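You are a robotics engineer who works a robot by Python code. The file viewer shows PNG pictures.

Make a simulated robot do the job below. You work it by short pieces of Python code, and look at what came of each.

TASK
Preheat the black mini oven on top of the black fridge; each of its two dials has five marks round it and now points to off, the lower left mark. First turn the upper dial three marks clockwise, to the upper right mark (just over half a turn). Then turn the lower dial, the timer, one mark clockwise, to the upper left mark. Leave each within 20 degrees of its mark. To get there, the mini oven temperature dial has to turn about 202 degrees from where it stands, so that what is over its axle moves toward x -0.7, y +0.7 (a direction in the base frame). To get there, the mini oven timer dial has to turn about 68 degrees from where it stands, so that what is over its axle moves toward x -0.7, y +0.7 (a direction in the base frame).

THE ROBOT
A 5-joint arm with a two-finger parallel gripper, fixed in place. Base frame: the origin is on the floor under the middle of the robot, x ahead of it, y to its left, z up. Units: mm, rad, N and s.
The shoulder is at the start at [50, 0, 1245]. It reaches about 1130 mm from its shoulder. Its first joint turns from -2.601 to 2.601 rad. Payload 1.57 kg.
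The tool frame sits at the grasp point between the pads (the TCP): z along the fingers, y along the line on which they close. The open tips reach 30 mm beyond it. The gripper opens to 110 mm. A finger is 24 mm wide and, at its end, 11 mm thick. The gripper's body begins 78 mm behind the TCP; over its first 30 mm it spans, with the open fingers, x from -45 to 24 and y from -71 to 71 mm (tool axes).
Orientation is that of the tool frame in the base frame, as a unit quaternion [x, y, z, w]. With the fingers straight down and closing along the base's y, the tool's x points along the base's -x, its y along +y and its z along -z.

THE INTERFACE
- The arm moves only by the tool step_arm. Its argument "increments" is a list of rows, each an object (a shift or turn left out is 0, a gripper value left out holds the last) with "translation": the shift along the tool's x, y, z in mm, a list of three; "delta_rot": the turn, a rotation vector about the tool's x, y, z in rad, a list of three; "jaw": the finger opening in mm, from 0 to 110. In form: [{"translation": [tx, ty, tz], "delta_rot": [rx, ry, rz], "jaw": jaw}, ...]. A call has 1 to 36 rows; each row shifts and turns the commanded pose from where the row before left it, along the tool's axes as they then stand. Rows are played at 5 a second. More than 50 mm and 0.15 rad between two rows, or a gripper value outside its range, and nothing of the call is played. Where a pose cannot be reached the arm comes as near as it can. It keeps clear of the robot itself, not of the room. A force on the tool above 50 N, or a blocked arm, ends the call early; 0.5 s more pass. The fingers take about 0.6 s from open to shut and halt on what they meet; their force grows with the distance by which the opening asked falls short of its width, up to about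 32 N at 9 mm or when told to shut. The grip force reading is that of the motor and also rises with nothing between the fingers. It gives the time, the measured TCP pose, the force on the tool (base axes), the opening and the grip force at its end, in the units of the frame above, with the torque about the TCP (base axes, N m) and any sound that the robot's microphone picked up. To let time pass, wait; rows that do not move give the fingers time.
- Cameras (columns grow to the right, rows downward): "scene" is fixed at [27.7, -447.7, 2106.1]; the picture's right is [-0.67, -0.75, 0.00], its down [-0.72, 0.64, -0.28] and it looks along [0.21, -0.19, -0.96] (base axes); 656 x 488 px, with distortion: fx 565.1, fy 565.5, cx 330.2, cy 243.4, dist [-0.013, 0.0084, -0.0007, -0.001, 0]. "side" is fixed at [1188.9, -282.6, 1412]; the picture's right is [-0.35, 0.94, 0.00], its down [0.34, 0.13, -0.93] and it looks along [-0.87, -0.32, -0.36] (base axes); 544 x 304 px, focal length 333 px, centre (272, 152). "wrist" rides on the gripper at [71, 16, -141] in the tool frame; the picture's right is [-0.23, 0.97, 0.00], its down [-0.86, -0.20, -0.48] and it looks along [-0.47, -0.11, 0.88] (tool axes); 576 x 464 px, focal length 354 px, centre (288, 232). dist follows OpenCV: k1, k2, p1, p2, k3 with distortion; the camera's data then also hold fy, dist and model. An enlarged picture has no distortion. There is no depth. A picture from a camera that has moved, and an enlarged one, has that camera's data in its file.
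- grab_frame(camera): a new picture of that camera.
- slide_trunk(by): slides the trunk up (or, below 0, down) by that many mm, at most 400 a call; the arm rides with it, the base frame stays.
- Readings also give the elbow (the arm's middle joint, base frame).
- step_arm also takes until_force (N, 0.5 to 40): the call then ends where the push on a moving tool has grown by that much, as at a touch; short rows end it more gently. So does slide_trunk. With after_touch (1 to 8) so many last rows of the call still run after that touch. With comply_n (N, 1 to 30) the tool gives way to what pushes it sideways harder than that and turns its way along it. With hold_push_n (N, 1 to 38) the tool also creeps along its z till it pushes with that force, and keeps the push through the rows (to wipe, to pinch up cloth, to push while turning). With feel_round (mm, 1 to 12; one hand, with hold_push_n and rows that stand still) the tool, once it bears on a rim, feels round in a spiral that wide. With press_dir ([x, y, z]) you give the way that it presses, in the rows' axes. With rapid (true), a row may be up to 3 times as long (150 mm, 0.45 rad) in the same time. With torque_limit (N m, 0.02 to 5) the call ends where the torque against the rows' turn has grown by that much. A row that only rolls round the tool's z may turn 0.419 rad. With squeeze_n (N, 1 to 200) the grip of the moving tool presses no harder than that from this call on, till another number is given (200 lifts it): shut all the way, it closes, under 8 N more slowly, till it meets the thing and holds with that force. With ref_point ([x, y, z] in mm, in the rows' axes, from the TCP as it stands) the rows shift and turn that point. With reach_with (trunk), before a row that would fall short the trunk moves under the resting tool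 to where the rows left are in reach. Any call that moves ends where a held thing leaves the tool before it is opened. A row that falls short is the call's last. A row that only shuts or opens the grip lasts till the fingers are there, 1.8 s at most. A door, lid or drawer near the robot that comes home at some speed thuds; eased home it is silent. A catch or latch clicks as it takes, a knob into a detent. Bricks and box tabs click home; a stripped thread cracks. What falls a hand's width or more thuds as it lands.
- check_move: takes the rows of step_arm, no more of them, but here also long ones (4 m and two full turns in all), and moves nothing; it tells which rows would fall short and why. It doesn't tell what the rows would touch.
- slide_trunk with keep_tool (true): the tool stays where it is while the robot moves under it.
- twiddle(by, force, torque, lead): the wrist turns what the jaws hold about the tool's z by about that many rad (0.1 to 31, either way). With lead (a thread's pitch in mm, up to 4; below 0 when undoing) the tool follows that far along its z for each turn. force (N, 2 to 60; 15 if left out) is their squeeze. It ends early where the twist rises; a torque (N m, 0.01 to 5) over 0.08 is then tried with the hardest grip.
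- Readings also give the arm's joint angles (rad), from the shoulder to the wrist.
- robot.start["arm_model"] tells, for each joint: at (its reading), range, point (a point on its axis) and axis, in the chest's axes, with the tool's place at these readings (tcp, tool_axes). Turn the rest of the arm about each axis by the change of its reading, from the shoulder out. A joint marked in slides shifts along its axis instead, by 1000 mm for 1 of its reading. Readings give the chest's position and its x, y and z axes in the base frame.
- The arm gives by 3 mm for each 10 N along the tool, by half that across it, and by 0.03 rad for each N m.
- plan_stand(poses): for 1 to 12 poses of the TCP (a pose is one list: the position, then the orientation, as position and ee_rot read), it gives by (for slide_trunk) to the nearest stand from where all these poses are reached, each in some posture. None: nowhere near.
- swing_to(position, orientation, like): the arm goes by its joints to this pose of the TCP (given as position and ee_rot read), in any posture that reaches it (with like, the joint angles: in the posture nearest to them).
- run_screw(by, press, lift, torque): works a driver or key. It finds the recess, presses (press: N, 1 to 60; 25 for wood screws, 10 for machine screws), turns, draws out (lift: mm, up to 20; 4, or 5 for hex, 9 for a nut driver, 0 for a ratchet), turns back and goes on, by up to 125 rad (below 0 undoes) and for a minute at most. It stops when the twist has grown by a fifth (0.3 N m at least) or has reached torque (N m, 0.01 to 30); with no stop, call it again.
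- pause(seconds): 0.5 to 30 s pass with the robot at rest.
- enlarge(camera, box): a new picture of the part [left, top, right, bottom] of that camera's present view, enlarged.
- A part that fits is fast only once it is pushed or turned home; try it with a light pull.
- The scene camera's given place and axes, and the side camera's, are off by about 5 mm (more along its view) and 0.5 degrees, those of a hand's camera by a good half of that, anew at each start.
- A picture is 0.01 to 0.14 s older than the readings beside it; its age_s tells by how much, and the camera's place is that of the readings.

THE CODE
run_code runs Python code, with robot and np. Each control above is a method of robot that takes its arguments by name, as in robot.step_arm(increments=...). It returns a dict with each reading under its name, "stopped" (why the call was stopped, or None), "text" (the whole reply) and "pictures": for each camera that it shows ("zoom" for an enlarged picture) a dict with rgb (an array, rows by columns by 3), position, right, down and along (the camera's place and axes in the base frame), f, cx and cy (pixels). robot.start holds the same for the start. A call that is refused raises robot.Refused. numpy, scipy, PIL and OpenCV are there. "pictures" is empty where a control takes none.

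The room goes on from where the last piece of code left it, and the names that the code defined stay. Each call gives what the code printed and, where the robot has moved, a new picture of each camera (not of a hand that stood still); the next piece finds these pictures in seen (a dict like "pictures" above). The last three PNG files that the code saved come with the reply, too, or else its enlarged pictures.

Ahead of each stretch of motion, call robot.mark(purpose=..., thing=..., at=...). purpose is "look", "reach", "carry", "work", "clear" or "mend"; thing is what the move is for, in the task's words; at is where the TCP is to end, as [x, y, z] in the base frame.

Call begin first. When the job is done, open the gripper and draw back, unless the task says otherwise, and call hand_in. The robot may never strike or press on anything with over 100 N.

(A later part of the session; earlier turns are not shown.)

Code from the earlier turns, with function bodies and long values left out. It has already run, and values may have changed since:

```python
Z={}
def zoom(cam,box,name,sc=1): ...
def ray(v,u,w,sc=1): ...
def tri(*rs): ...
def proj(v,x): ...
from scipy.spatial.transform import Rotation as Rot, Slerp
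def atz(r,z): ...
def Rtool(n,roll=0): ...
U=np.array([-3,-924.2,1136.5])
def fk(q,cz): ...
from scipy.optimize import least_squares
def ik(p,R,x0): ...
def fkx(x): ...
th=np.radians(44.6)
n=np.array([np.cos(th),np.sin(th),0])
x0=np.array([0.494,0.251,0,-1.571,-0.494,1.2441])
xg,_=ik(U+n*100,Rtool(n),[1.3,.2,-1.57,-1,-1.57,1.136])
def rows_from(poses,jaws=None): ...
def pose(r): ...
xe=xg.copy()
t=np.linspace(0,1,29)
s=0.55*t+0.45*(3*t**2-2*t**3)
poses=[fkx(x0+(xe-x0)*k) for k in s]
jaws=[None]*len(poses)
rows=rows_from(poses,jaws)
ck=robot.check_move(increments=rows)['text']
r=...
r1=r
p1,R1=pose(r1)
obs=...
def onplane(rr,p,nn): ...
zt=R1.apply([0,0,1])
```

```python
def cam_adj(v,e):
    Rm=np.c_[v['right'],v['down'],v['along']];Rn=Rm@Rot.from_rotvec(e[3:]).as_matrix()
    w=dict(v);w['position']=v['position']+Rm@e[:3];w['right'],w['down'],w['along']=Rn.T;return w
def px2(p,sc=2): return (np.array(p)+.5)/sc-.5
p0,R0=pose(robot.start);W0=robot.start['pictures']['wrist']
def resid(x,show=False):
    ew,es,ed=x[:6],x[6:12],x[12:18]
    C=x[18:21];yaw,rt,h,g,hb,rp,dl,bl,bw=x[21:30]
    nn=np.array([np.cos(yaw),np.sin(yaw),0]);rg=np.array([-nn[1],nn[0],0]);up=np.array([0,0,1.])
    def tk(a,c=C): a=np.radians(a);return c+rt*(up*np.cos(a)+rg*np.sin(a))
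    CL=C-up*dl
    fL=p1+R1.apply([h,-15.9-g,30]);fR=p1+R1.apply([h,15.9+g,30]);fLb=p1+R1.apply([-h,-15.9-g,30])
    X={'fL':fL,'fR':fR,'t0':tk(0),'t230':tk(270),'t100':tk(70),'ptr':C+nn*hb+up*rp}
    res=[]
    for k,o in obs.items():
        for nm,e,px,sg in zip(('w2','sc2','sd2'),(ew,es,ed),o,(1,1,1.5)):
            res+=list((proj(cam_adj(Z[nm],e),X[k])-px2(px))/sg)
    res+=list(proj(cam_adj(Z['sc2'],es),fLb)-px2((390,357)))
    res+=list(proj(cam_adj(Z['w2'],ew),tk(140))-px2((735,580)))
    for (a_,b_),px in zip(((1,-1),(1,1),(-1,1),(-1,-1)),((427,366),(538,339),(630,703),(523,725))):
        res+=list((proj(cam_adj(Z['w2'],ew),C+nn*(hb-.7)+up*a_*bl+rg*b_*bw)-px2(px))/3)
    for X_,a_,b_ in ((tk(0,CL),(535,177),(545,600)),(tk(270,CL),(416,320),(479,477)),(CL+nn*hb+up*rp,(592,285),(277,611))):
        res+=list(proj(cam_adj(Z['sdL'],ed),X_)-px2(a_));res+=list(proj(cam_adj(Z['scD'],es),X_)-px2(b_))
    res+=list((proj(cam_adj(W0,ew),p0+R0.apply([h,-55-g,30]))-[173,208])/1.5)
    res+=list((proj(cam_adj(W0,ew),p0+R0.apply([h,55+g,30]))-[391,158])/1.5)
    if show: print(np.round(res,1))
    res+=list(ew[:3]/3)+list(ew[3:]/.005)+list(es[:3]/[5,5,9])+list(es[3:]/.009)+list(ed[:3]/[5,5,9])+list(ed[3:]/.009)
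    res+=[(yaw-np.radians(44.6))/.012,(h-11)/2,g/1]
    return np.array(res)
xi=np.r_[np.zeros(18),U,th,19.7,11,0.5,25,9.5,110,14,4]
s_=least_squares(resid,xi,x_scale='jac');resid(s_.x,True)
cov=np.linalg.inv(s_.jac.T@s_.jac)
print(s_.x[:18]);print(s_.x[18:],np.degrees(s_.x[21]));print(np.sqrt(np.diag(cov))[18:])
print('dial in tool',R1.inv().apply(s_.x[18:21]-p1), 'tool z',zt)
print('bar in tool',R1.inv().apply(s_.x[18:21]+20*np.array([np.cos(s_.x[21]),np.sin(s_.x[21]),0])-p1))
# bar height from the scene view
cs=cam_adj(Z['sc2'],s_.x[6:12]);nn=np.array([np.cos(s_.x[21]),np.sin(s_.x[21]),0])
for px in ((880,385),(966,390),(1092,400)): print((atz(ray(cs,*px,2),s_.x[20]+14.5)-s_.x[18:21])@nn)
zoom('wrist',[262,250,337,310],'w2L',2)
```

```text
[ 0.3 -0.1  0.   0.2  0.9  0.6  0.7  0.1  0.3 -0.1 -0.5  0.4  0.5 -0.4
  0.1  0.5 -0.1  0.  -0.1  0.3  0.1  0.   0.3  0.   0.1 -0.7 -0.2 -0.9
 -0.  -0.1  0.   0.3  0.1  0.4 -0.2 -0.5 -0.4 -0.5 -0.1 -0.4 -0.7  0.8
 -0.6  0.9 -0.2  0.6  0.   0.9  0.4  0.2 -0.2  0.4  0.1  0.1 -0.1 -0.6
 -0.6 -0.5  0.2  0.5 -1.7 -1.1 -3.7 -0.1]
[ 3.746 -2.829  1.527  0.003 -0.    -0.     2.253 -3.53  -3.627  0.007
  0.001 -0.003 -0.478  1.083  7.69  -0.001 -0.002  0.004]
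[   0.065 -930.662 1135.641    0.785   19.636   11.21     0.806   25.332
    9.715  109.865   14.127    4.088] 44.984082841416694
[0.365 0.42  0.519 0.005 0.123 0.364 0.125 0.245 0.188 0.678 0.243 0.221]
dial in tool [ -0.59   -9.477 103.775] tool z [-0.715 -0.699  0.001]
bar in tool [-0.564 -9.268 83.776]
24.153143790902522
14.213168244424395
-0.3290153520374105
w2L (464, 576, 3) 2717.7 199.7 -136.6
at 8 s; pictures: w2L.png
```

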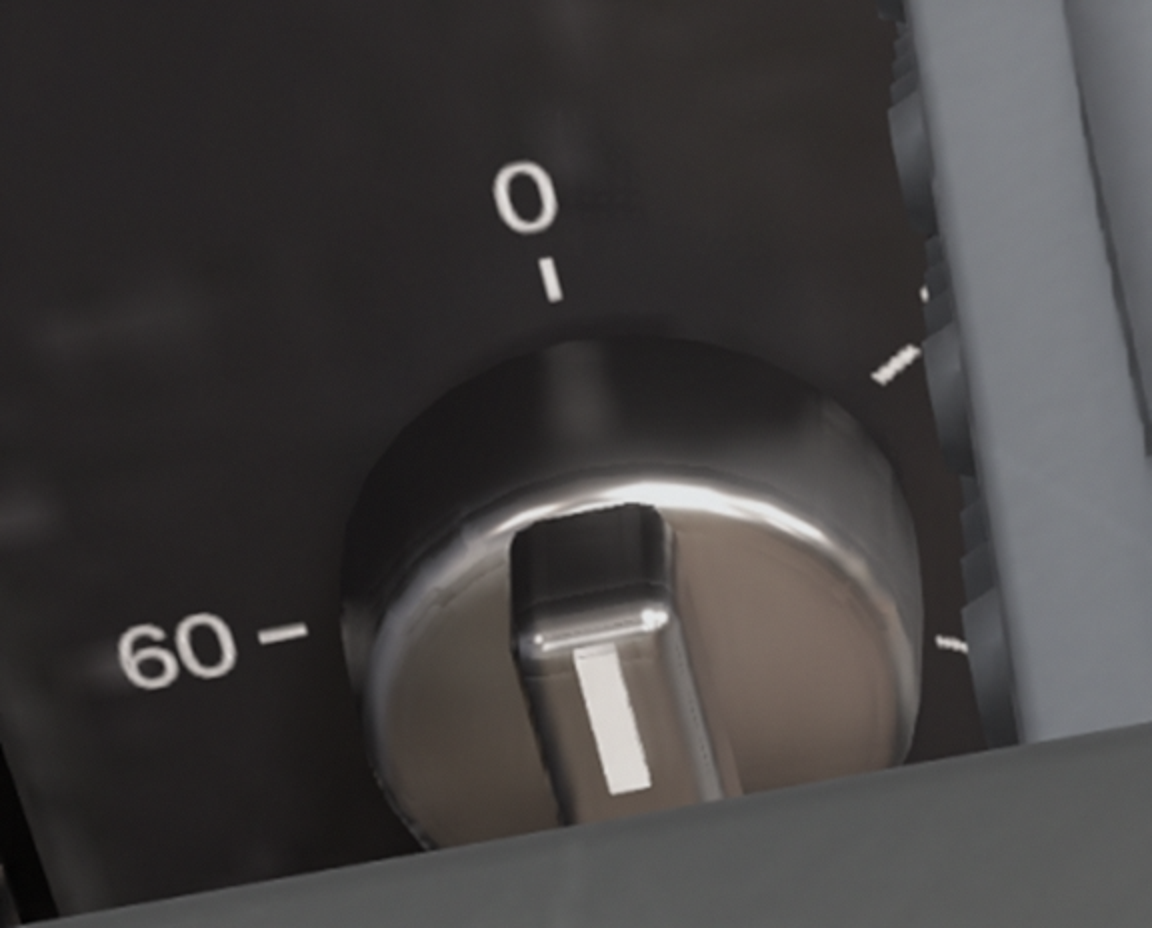

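```python
X=s_.x.copy();ew,es,ed=X[:6],X[6:12],X[12:18]
U=X[18:21].copy();th=np.radians(45.0);n=np.array([np.cos(th),np.sin(th),0]);L=U-[0,0,110]
pg=U+n*46.5;Rg=Rtool(n)
sl=Slerp([0,1],Rot.concatenate([R1,Rg]))
d=pg-p1;dn=(d@n)*n;dlat=d-dn
poses=[(p1+dn*a_+dlat*b_,sl(b_)) for a_,b_ in zip((0,.15,.38,.6,.78,.9,.97,1),(0,.3,.65,.92,1,1,1,1))]
rows=rows_from(poses,[None,24]+[None]*6)
print(robot.check_move(increments=rows+[{'delta_rot':[0,0,.3]}]*12)['text'])
robot.mark(purpose='reach',thing='upper dial (temperature) of the mini oven',at=[float(v) for v in pg])
r=robot.step_arm(increments=rows,until_force=8);print(r['text']);print(pg)
p,R=pose(r);print('dial in tool',R.inv().apply(U+20*n-p),(R.inv()*Rg).as_rotvec())
zoom('scene',[500,222,555,275],'sc3',2)
zoom('wrist',[230,135,350,235],'w3',2)
```

```text
every row is in reach
clock: 10.8
position: [32.0, -899.2, 1137.1]
ee_rot: [0.272, -0.653, 0.272, 0.653]
contact_force: [-0.3, 0.9, 0.6]
torque: [0.02, 0.02, 0.03]
finger_gap: 24.0
gripper_force: 0.0
joint angles: [1.367, 0.0, 0.0, 0.225, -1.569, -0.984, -1.571]
elbow: [182.2, -632.6, 1138.4]
joints allow a turn about the tool's z of: [4.538, -1.396]
trunk travel left (down, up): [-632.0, 338.0]
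chest position: [0.8, 1.6, 1136.1]
chest axes: [[1.0, 0.0, 0.0001], [0.0, 1.0, 0.0], [-0.0001, 0.0, 1.0]]
[  32.945 -897.781 1135.641]
dial in tool [-1.459  0.433 24.827] [-0.004 -0.    -0.   ]
sc3 (489, 656, 3) 5201.2 -1492.9 196.8
w3 (464, 576, 3) 1641.9 278.7 450.1
at 11 s; pictures: scene, wrist, side, sc3.png, w3.png
```

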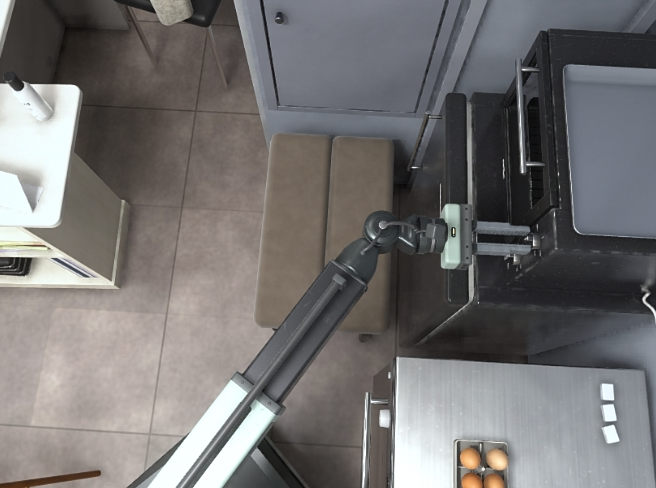

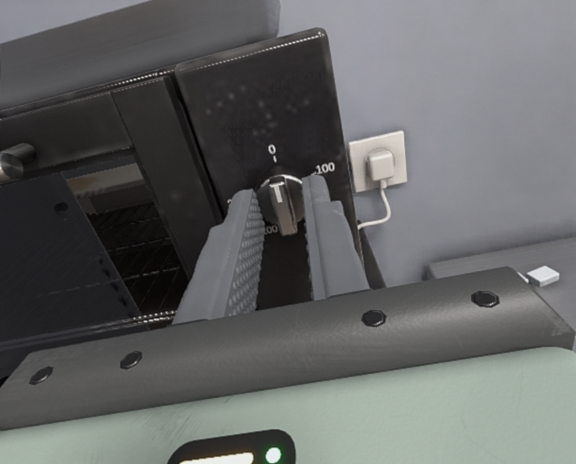

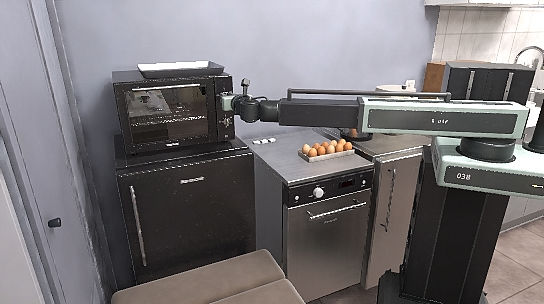

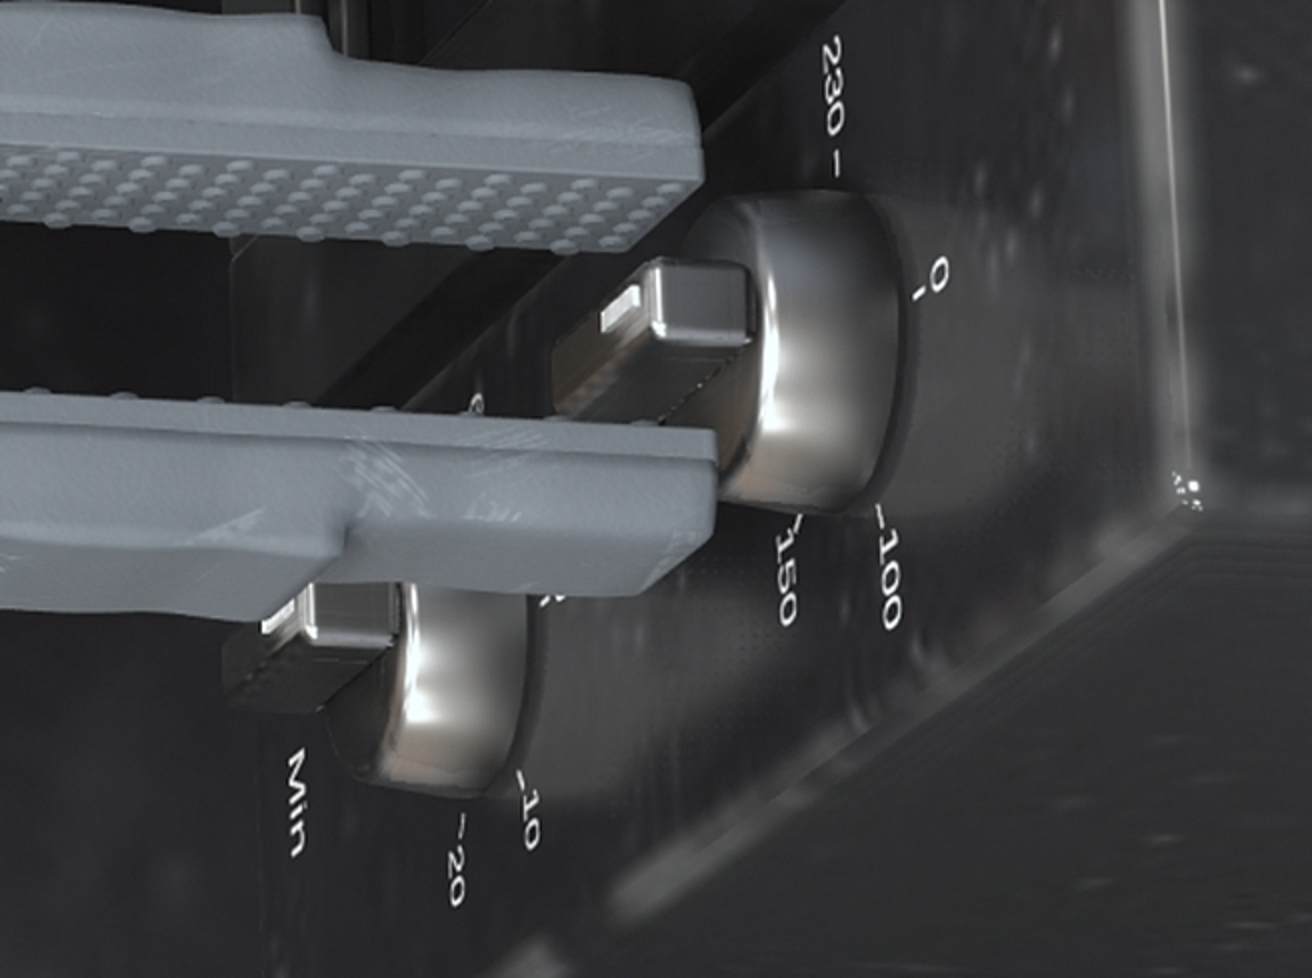

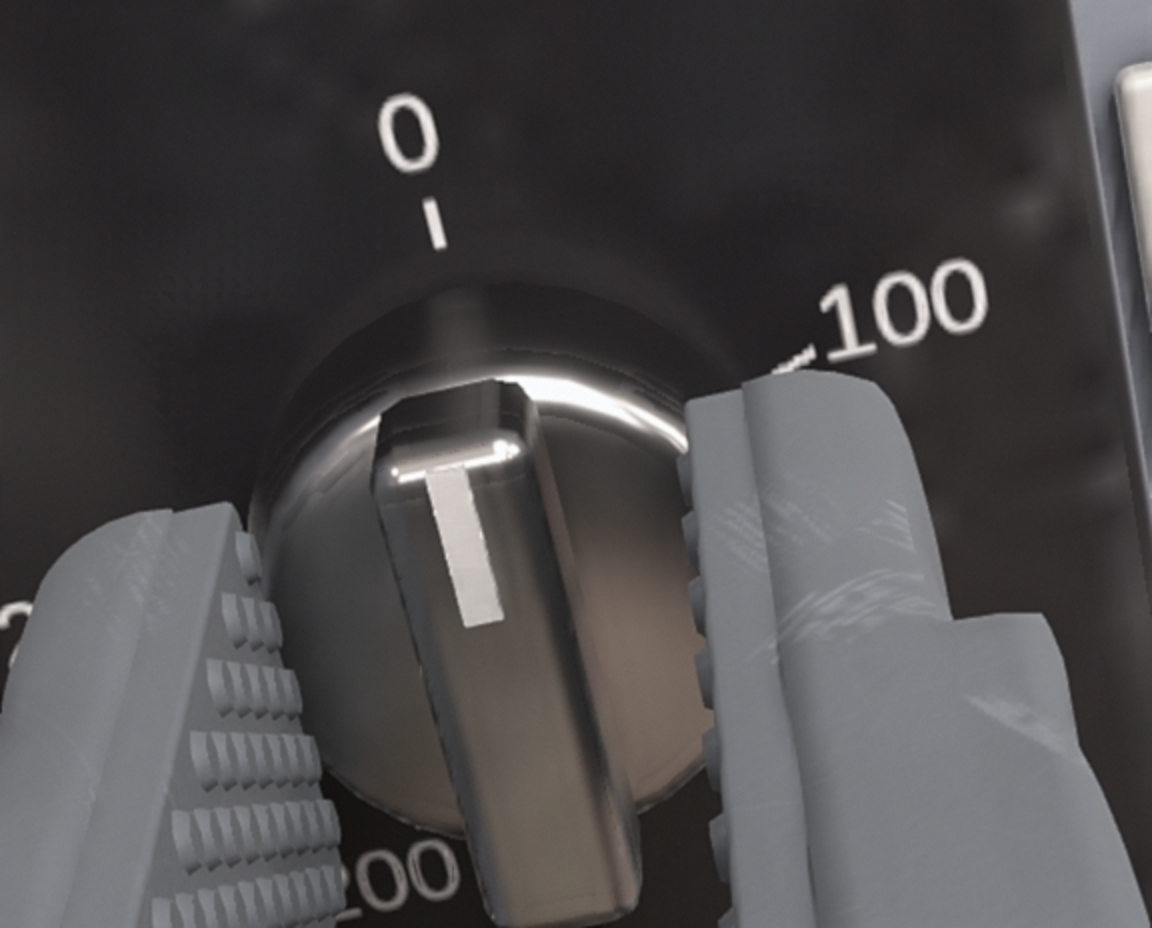

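```python
p2,R2=pose(r)
cw=cam_adj(Z['w3'],ew);cs=cam_adj(Z['sc3'],es)
for k,(a_,b_) in {'fL':((232,503),(703,181)),'fR':((686,403),(716,430)),'t0':((434,224),(919,293)),'t100':((794,361),(880,517)),'ptr':((464,545),(620,309))}.items():
    x,e=tri(ray(cw,*a_,2),ray(cs,*b_,2));print(k,R2.inv().apply(x-p2),e, Rg.inv().apply(x-U))
zt=R2.apply([0,0,1])
for zz in (44.8,45.8,46.8):
    print(zz,[R2.inv().apply(onplane(ray(cw,*px,2),p2+(zz-h_)*zt,zt)-p2) for px,h_ in (((434,224),0),((464,545),25.3))])
zoom('side',[208,84,244,106],'sd3',2)
```

```text
fL [ 10.483 -12.673  27.512] [0.23, 0.23] [ 11.942 -13.117 -17.367]
fR [10.318 12.516 27.704] [0.3, 0.3] [ 11.776  12.071 -17.075]
t0 [17.89  -0.005 45.152] [0.31, 0.31] [19.349 -0.519  0.324]
t100 [ 5.053 18.642 45.098] [0.44, 0.44] [ 6.512 18.128  0.343]
ptr [ 8.276  0.029 19.663] [0.34, 0.34] [  9.735  -0.384 -25.165]
44.8 [array([18.086, -0.261, 44.8  ]), array([ 8.448, -0.273, 19.5  ])]
45.8 [array([17.8  , -0.366, 45.8  ]), array([ 8.056, -0.395, 20.5  ])]
46.8 [array([17.513, -0.471, 46.8  ]), array([ 7.663, -0.517, 21.5  ])]
sd3 (304, 544, 3) 4606.9 907.6 939.6
at 11 s; pictures: sd3.png
```

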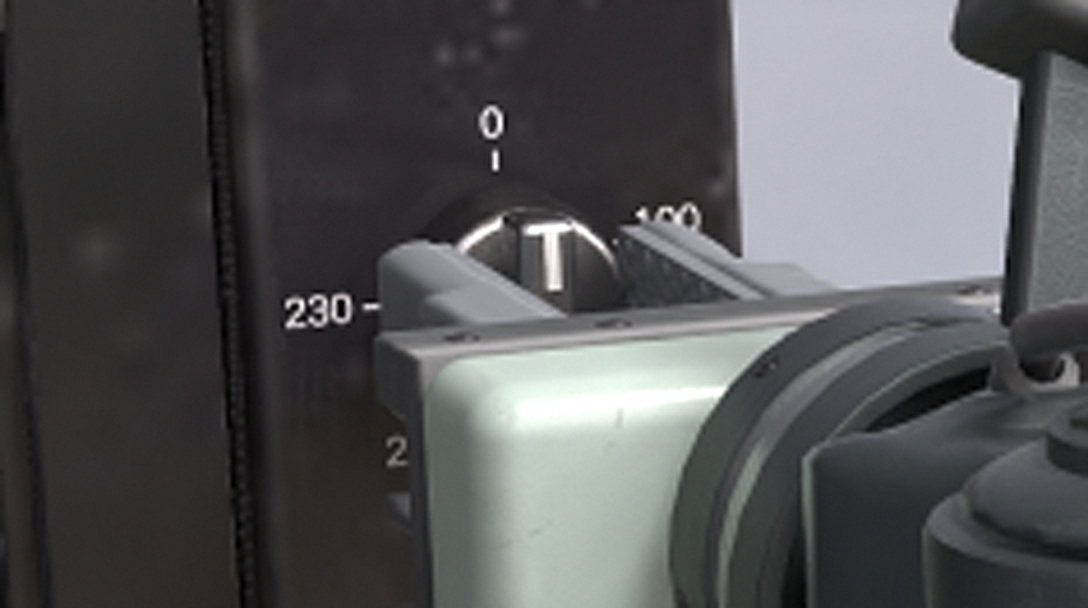

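```python
r=robot.step_arm(increments=[{'translation':[-1.2,0,0.3],'jaw':0},{'jaw':0},{},{}],squeeze_n=20);print(r['text'])
p,R=pose(r);print('dial in tool',R.inv().apply(U+20*n-p),(R.inv()*Rg).as_rotvec())
zoom('wrist',[230,135,350,235],'w4',1)
```

```text
clock: 11.7
position: [33.0, -898.7, 1136.2]
ee_rot: [-0.272, 0.653, -0.272, -0.653]
contact_force: [-0.7, -2.6, 2.2]
mean force: [-0.79, -0.56, 0.45]
torque: [0.01, -0.01, -0.03]
finger_gap: 8.9
gripper_force: 24.3
joint angles: [1.368, 0.0, 0.0, 0.225, -1.569, -0.984, -1.573]
elbow: [179.8, -631.9, 1137.0]
joints allow a turn about the tool's z of: [4.538, -1.396]
trunk travel left (down, up): [-632.0, 338.0]
chest position: [0.7, 1.5, 1136.1]
chest axes: [[1.0, 0.0, 0.0002], [0.0, 1.0, 0.0001], [-0.0002, -0.0001, 1.0]]
dial in tool [-0.559  0.791 25.886] [-0.004  0.     0.   ]
w4 (464, 576, 3) 1641.9 278.7 450.1
at 12 s; pictures: scene, wrist, side, w4.png
```

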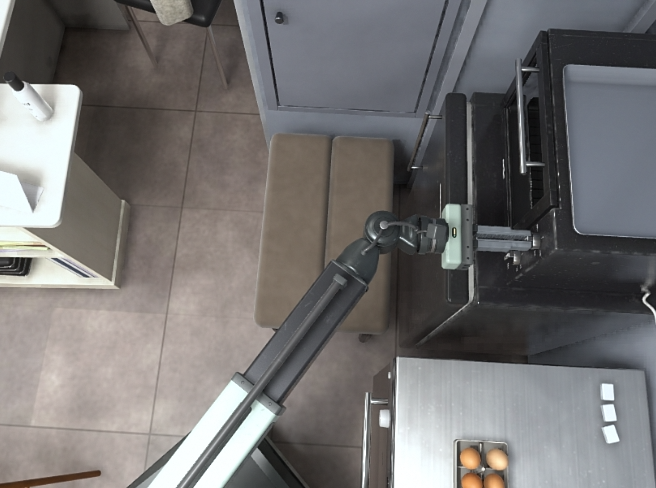

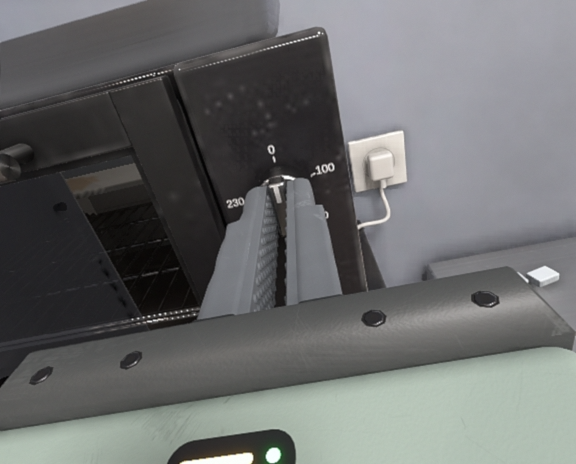

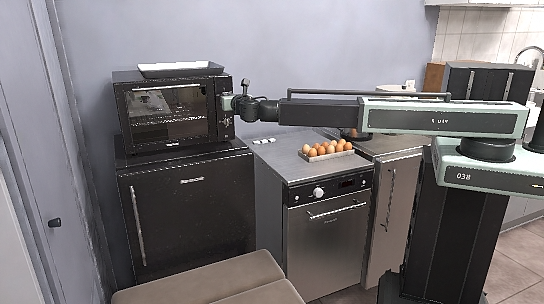

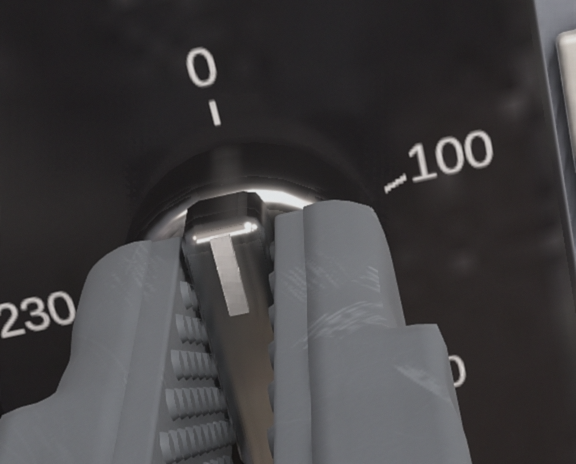

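```python
w=np.array([.5,.8]+[1]*19+[.8,.5]);w=w/w.sum()*np.radians(204.5)
robot.mark(purpose='work',thing='upper dial (temperature) of the mini oven',at=[float(v) for v in p])
r=robot.step_arm(increments=[{'delta_rot':[0,0,float(a_)]} for a_ in w],torque_limit=0.6);print(r['text'])
p,R=pose(r);print('dial in tool',R.inv().apply(U+20*n-p),np.degrees((Rg.inv()*R).as_rotvec()))
zoom('wrist',[215,120,355,250],'w5',2)
zoom('scene',[500,222,555,275],'sc5',1)
```

```text
clock: 16.7
position: [33.1, -898.7, 1136.1]
ee_rot: [0.697, 0.126, -0.581, 0.402]
contact_force: [-1.8, -0.8, 0.0]
torque: [-0.08, 0.08, -0.02]
finger_gap: 9.0
gripper_force: 19.5
joint angles: [1.368, 0.0, 0.0, 0.225, -1.569, -0.988, 1.997]
elbow: [179.8, -631.9, 1137.0]
joints allow a turn about the tool's z of: [0.873, -4.887]
trunk travel left (down, up): [-632.0, 338.0]
chest position: [0.7, 1.3, 1136.1]
chest axes: [[1.0, 0.0, 0.0002], [0.0, 1.0, 0.0003], [-0.0002, -0.0003, 1.0]]
heard: click, click
dial in tool [ 0.058 -0.824 25.962] [   0.174   -0.142 -155.567]
w5 (464, 576, 3) 1263.0 298.7 399.8
sc5 (489, 656, 3) 5201.2 -1492.9 196.8
at 17 s; pictures: scene, wrist, side, w5.png, sc5.png
```

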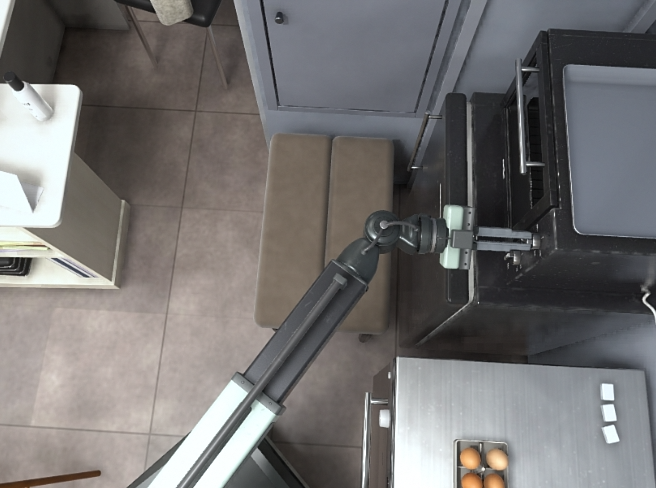

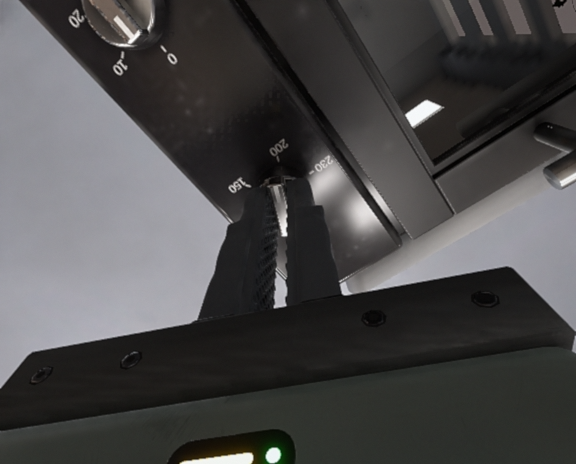

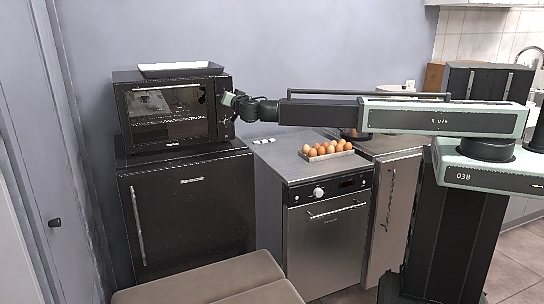

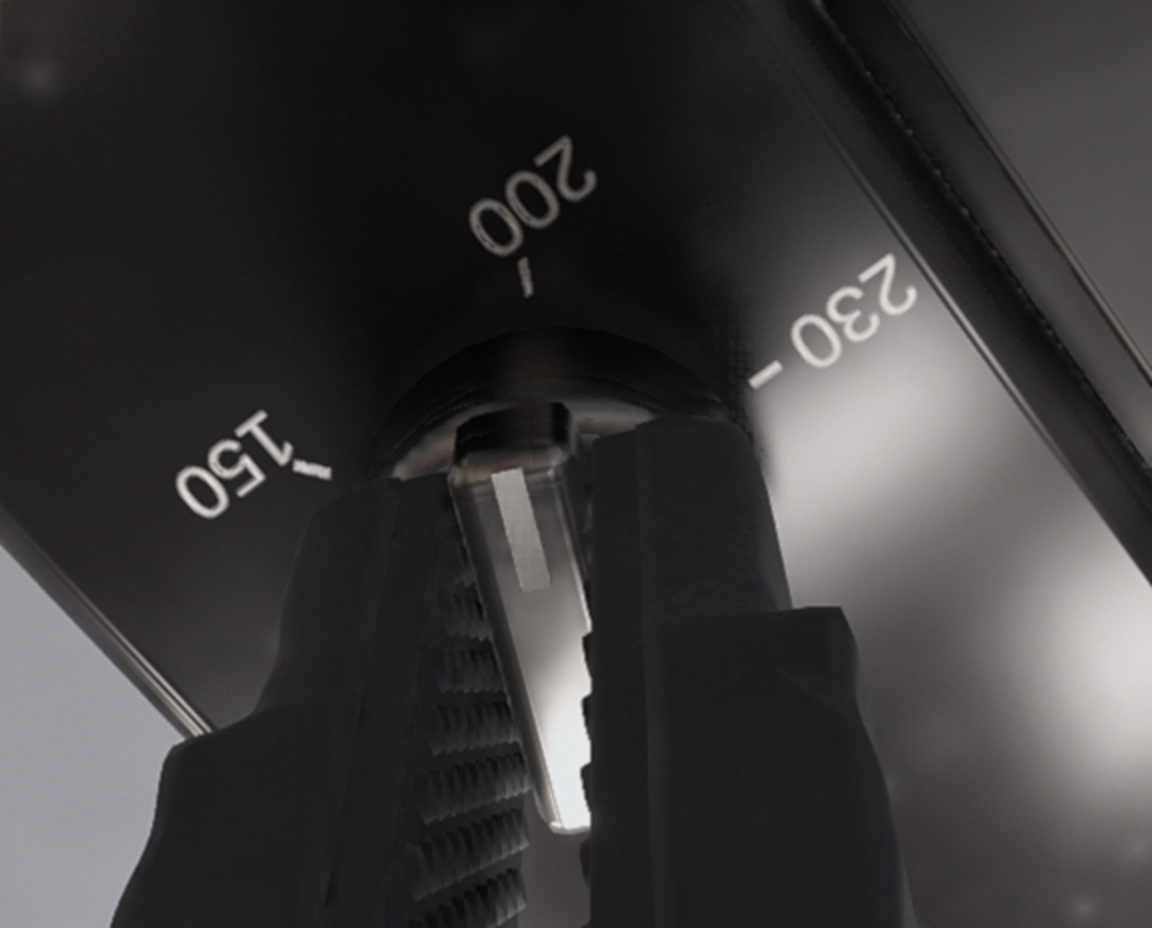

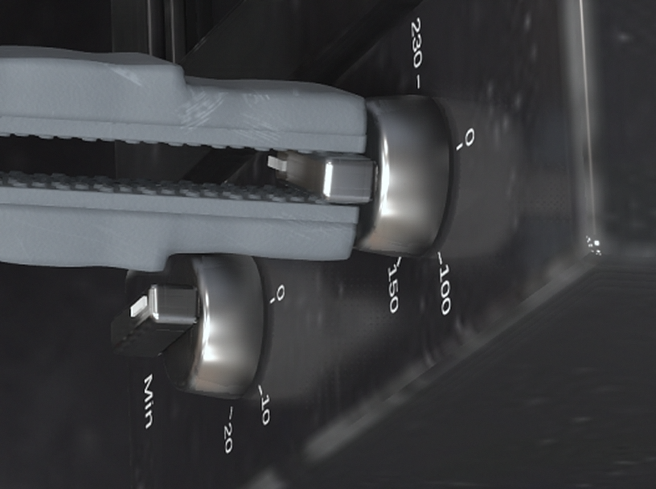

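```python
robot.mark(purpose='clear',thing='upper dial (temperature) of the mini oven',at=[float(v) for v in p+n*28])
back=-np.radians(24.5)
rows=[{'jaw':24},{'translation':[0,0,-5]},{'translation':[0,0,-8]},{'translation':[0,0,-6],'delta_rot':[0,0,back*.22]},{'translation':[0,0,-4],'delta_rot':[0,0,back*.3]},{'translation':[0,0,-3],'delta_rot':[0,0,back*.3]},{'translation':[0,0,-2],'delta_rot':[0,0,back*.18]}]
pU=p.copy()
r=robot.step_arm(increments=rows);print(r['text'])
if not r['stopped'] and (np.array(r['position'])-U)@n>68:
    robot.mark(purpose='reach',thing='lower dial (timer) of the mini oven',at=[float(v) for v in pU-[0,0,110]])
    r=robot.slide_trunk(by=-110);print(r['text'])
p,R=pose(r);print('dial in tool',R.inv().apply(L+20*n-p),np.degrees((Rg.inv()*R).as_rotvec()))
zoom('wrist',[215,120,345,225],'w6',2)
zoom('scene',[485,222,555,280],'sc6',2)
zoom('side',[204,86,254,132],'sd6',2)
```

```text
clock: 18.9
position: [53.1, -879.9, 1134.5]
ee_rot: [0.655, 0.272, -0.652, 0.269]
contact_force: [0.3, -0.1, -0.4]
torque: [0.0, 0.0, 0.02]
finger_gap: 24.0
gripper_force: 0.0
joint angles: [1.335, 0.0, 0.0, 0.211, -1.566, -1.021, 1.566]
elbow: [200.9, -614.4, 1137.3]
joints allow a turn about the tool's z of: [1.396, -4.538]
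trunk travel left (down, up): [-632.0, 338.0]
chest position: [0.8, 1.6, 1136.1]
chest axes: [[1.0, 0.0, 0.0001], [0.0, 1.0, 0.0], [-0.0001, 0.0, 1.0]]
heard: click
clock: 20.7
position: [53.2, -878.6, 1025.1]
ee_rot: [0.655, 0.271, -0.652, 0.27]
contact_force: [-0.2, 0.9, 0.1]
torque: [-0.01, 0.01, -0.01]
finger_gap: 24.0
gripper_force: 0.0
joint angles: [1.335, 0.0, 0.0, 0.211, -1.566, -1.019, 1.567]
elbow: [197.0, -611.7, 1027.4]
trunk travel left (down, up): [-522.0, 448.0]
chest position: [0.6, 0.8, 1027.6]
chest axes: [[1.0, 0.0, 0.0001], [0.0, 1.0, 0.0], [-0.0001, 0.0, 1.0]]
dial in tool [-0.784 -0.732 54.383] [   0.401   -0.044 -179.981]
w6 (464, 576, 3) 1563.8 323.4 494.9
sc6 (489, 656, 3) 4750.1 -1271.7 179.7
sd6 (304, 544, 3) 2203.3 556.2 436.2
at 21 s; pictures: scene, wrist, side, w6.png, sc6.png, sd6.png
```

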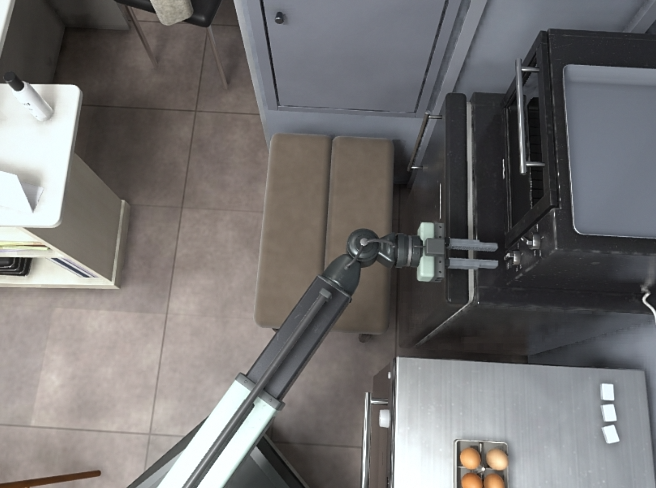

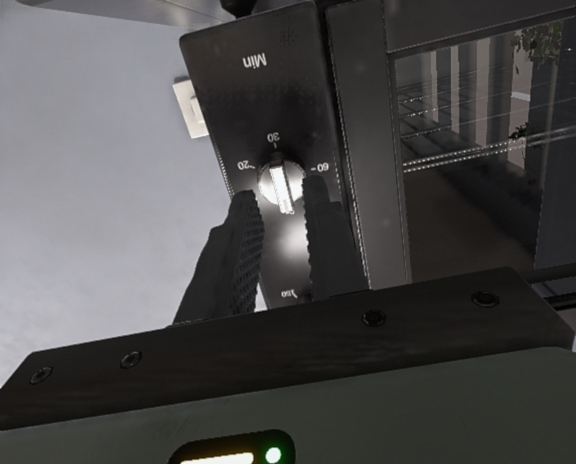

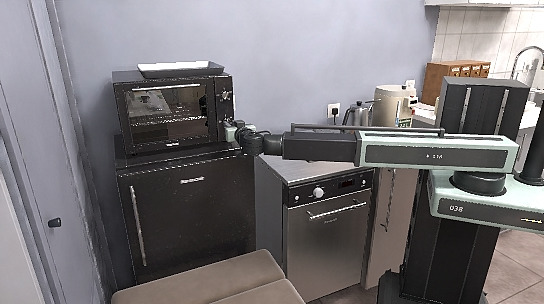

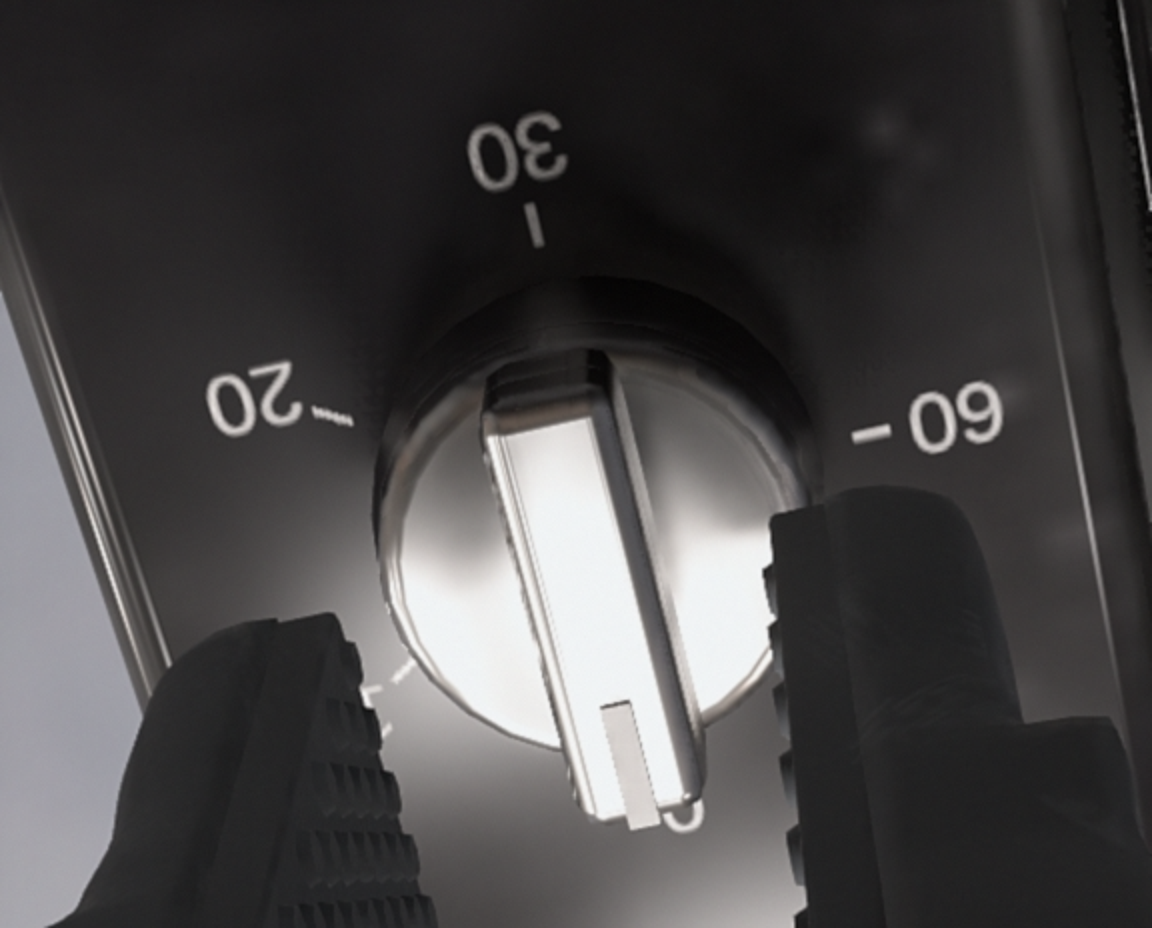

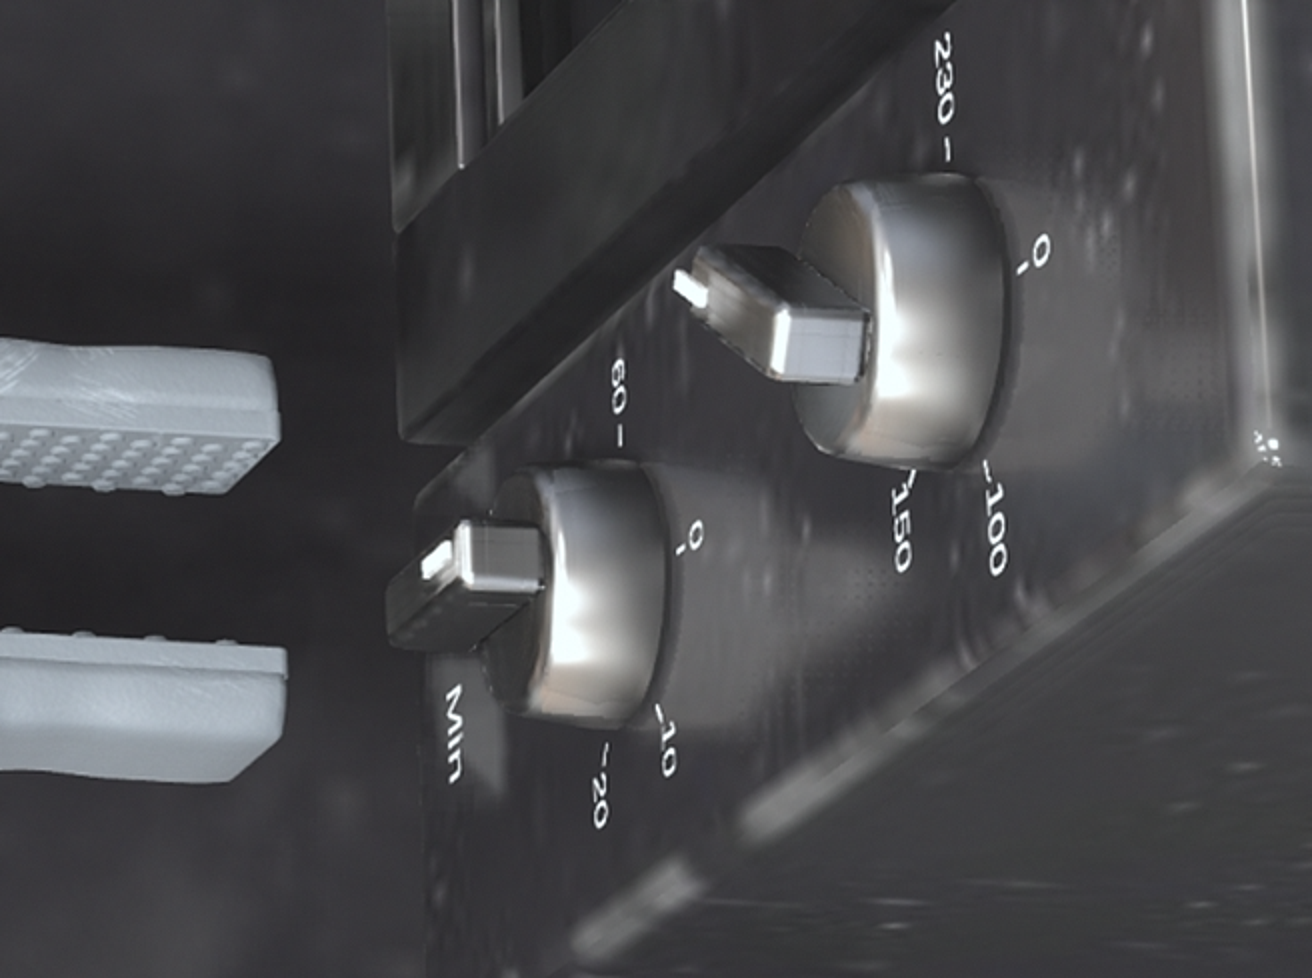

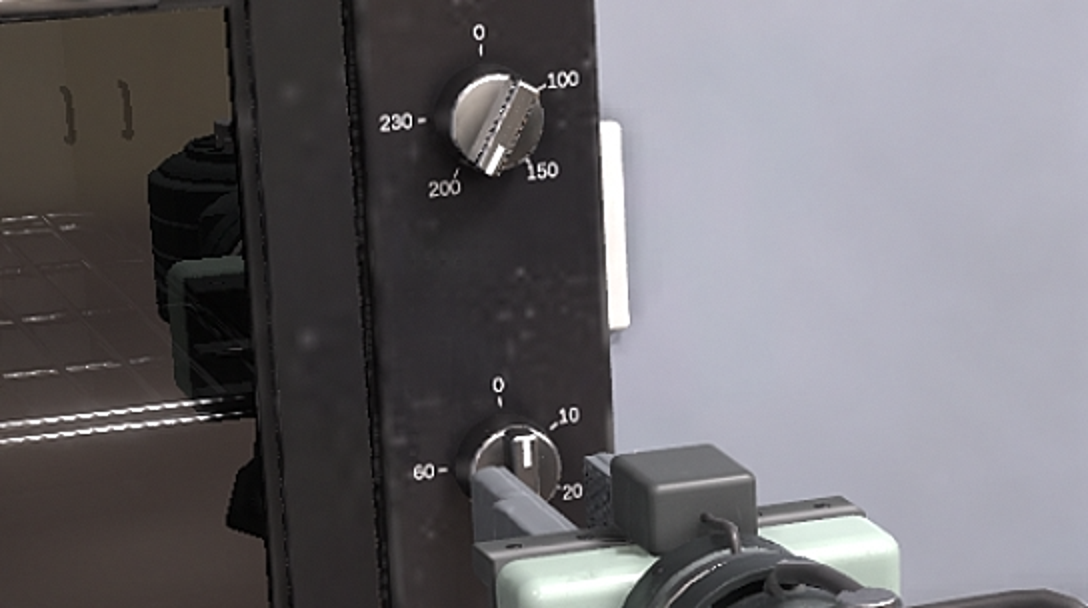

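```python
p6,R6=pose(r);cw=cam_adj(Z['w6'],ew);cs=cam_adj(Z['sc6'],es);cd=cam_adj(Z['sd6'],ed)
rg=np.array([-n[1],n[0],0])
def ang(v,px,C,sc=2):
    x=onplane(ray(v,*px,sc),C+n*25.3,n)-C;return np.degrees(np.arctan2(x@rg,x[2]))%360,np.hypot(x@rg,x[2])
print('upper',ang(cd,(496,160),U))
for k,(a_,b_) in {'t60':((871,434),(620,435)),'t20':((333,416),(605,754)),'t10':((404,672),(659,714)),'ptr':((630,765),(437,559))}.items():
    x,e=tri(ray(cw,*a_,2),ray(cs,*b_,2));print(k,R6.inv().apply(x-p6),e)
zt=R6.apply([0,0,1])
for zz in (73.5,74.5,75.5):
    T=np.array([R6.inv().apply(onplane(ray(cw,*px,2),p6+zz*zt,zt)-p6) for px in ((871,434),(333,416),(404,672),(535,225))])
    c=least_squares(lambda c:np.hypot(T[:,0]-c[0],T[:,1]-c[1])-c[2],[0,0,20]).x;print(zz,c,np.degrees(np.arctan2(T[:,1]-c[1],T[:,0]-c[0]))+180)
zoom('side',[200,110,290,170],'sd7',2)
```

```text
upper (np.float64(208.38120431946456), np.float64(9.718054869975928))
t60 [ 0.464 20.097 74.826] [0.76, 0.76]
t20 [ 10.225 -16.568  75.06 ] [0.88, 0.88]
t10 [ -9.554 -16.776  74.955] [0.9, 0.9]
ptr [-9.414  0.43  49.488] [0.77, 0.77]
73.5 [ 0.594  1.316 19.55 ] [269.734 120.445  59.93  180.536]
74.5 [ 0.254  1.224 19.643] [269.734 120.445  59.93  180.536]
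75.5 [-0.085  1.131 19.736] [269.734 120.445  59.93  180.536]
sd7 (304, 544, 3) 1689.2 408.8 212.8
at 21 s; pictures: sd7.png
```

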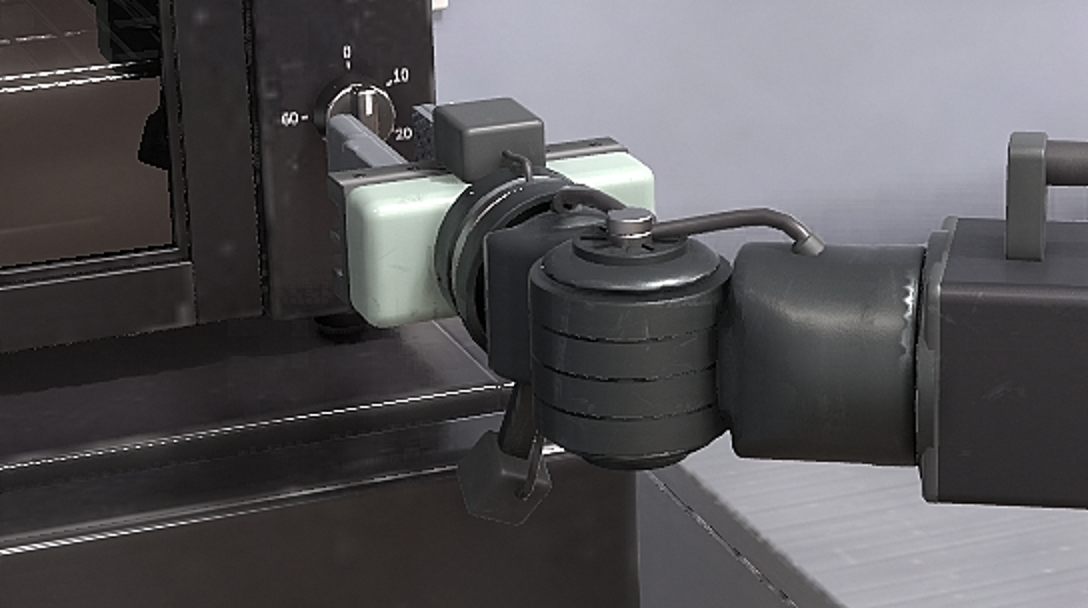

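```python
rows=[{'translation':[0.1,0.4,5]},{'translation':[0.1,0.4,9]},{'translation':[0,0.3,8]},{'translation':[0,0,4.5]},{'translation':[0,0,2]}]
robot.mark(purpose='reach',thing='lower dial (timer) of the mini oven',at=[float(v) for v in p6+R6.apply([.2,1.1,28.5])])
r=robot.step_arm(increments=rows,until_force=8);print(r['text'])
p,R=pose(r);print('dial in tool',R.inv().apply(L+20*n-p),np.degrees((Rg.inv()*R).as_rotvec()))
print(robot.check_move(increments=[{'delta_rot':[0,0,.145]}]*8)['text'])
zoom('scene',[500,222,555,275],'sc8',2)
zoom('wrist',[230,135,350,235],'w8',2)
```

```text
clock: 22.4
position: [32.7, -898.8, 1024.9]
ee_rot: [0.655, 0.273, -0.65, 0.271]
contact_force: [0.6, -0.5, 0.9]
torque: [-0.02, 0.01, 0.0]
finger_gap: 24.0
gripper_force: 0.0
joint angles: [1.367, 0.0, 0.0, 0.227, -1.562, -0.99, 1.566]
elbow: [180.9, -632.3, 1029.1]
joints allow a turn about the tool's z of: [1.396, -4.538]
trunk travel left (down, up): [-522.0, 448.0]
chest position: [0.6, 0.8, 1027.6]
chest axes: [[1.0, 0.0, 0.0001], [0.0, 1.0, 0.0], [-0.0001, 0.0, 1.0]]
dial in tool [-0.936 -0.662 25.597] [   0.686    0.406 -179.993]
every row is in reach
sc8 (489, 656, 3) 5201.2 -1492.9 196.8
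w8 (464, 576, 3) 1641.9 278.7 450.1
at 22 s; pictures: scene, wrist, side, sc8.png, w8.png
```

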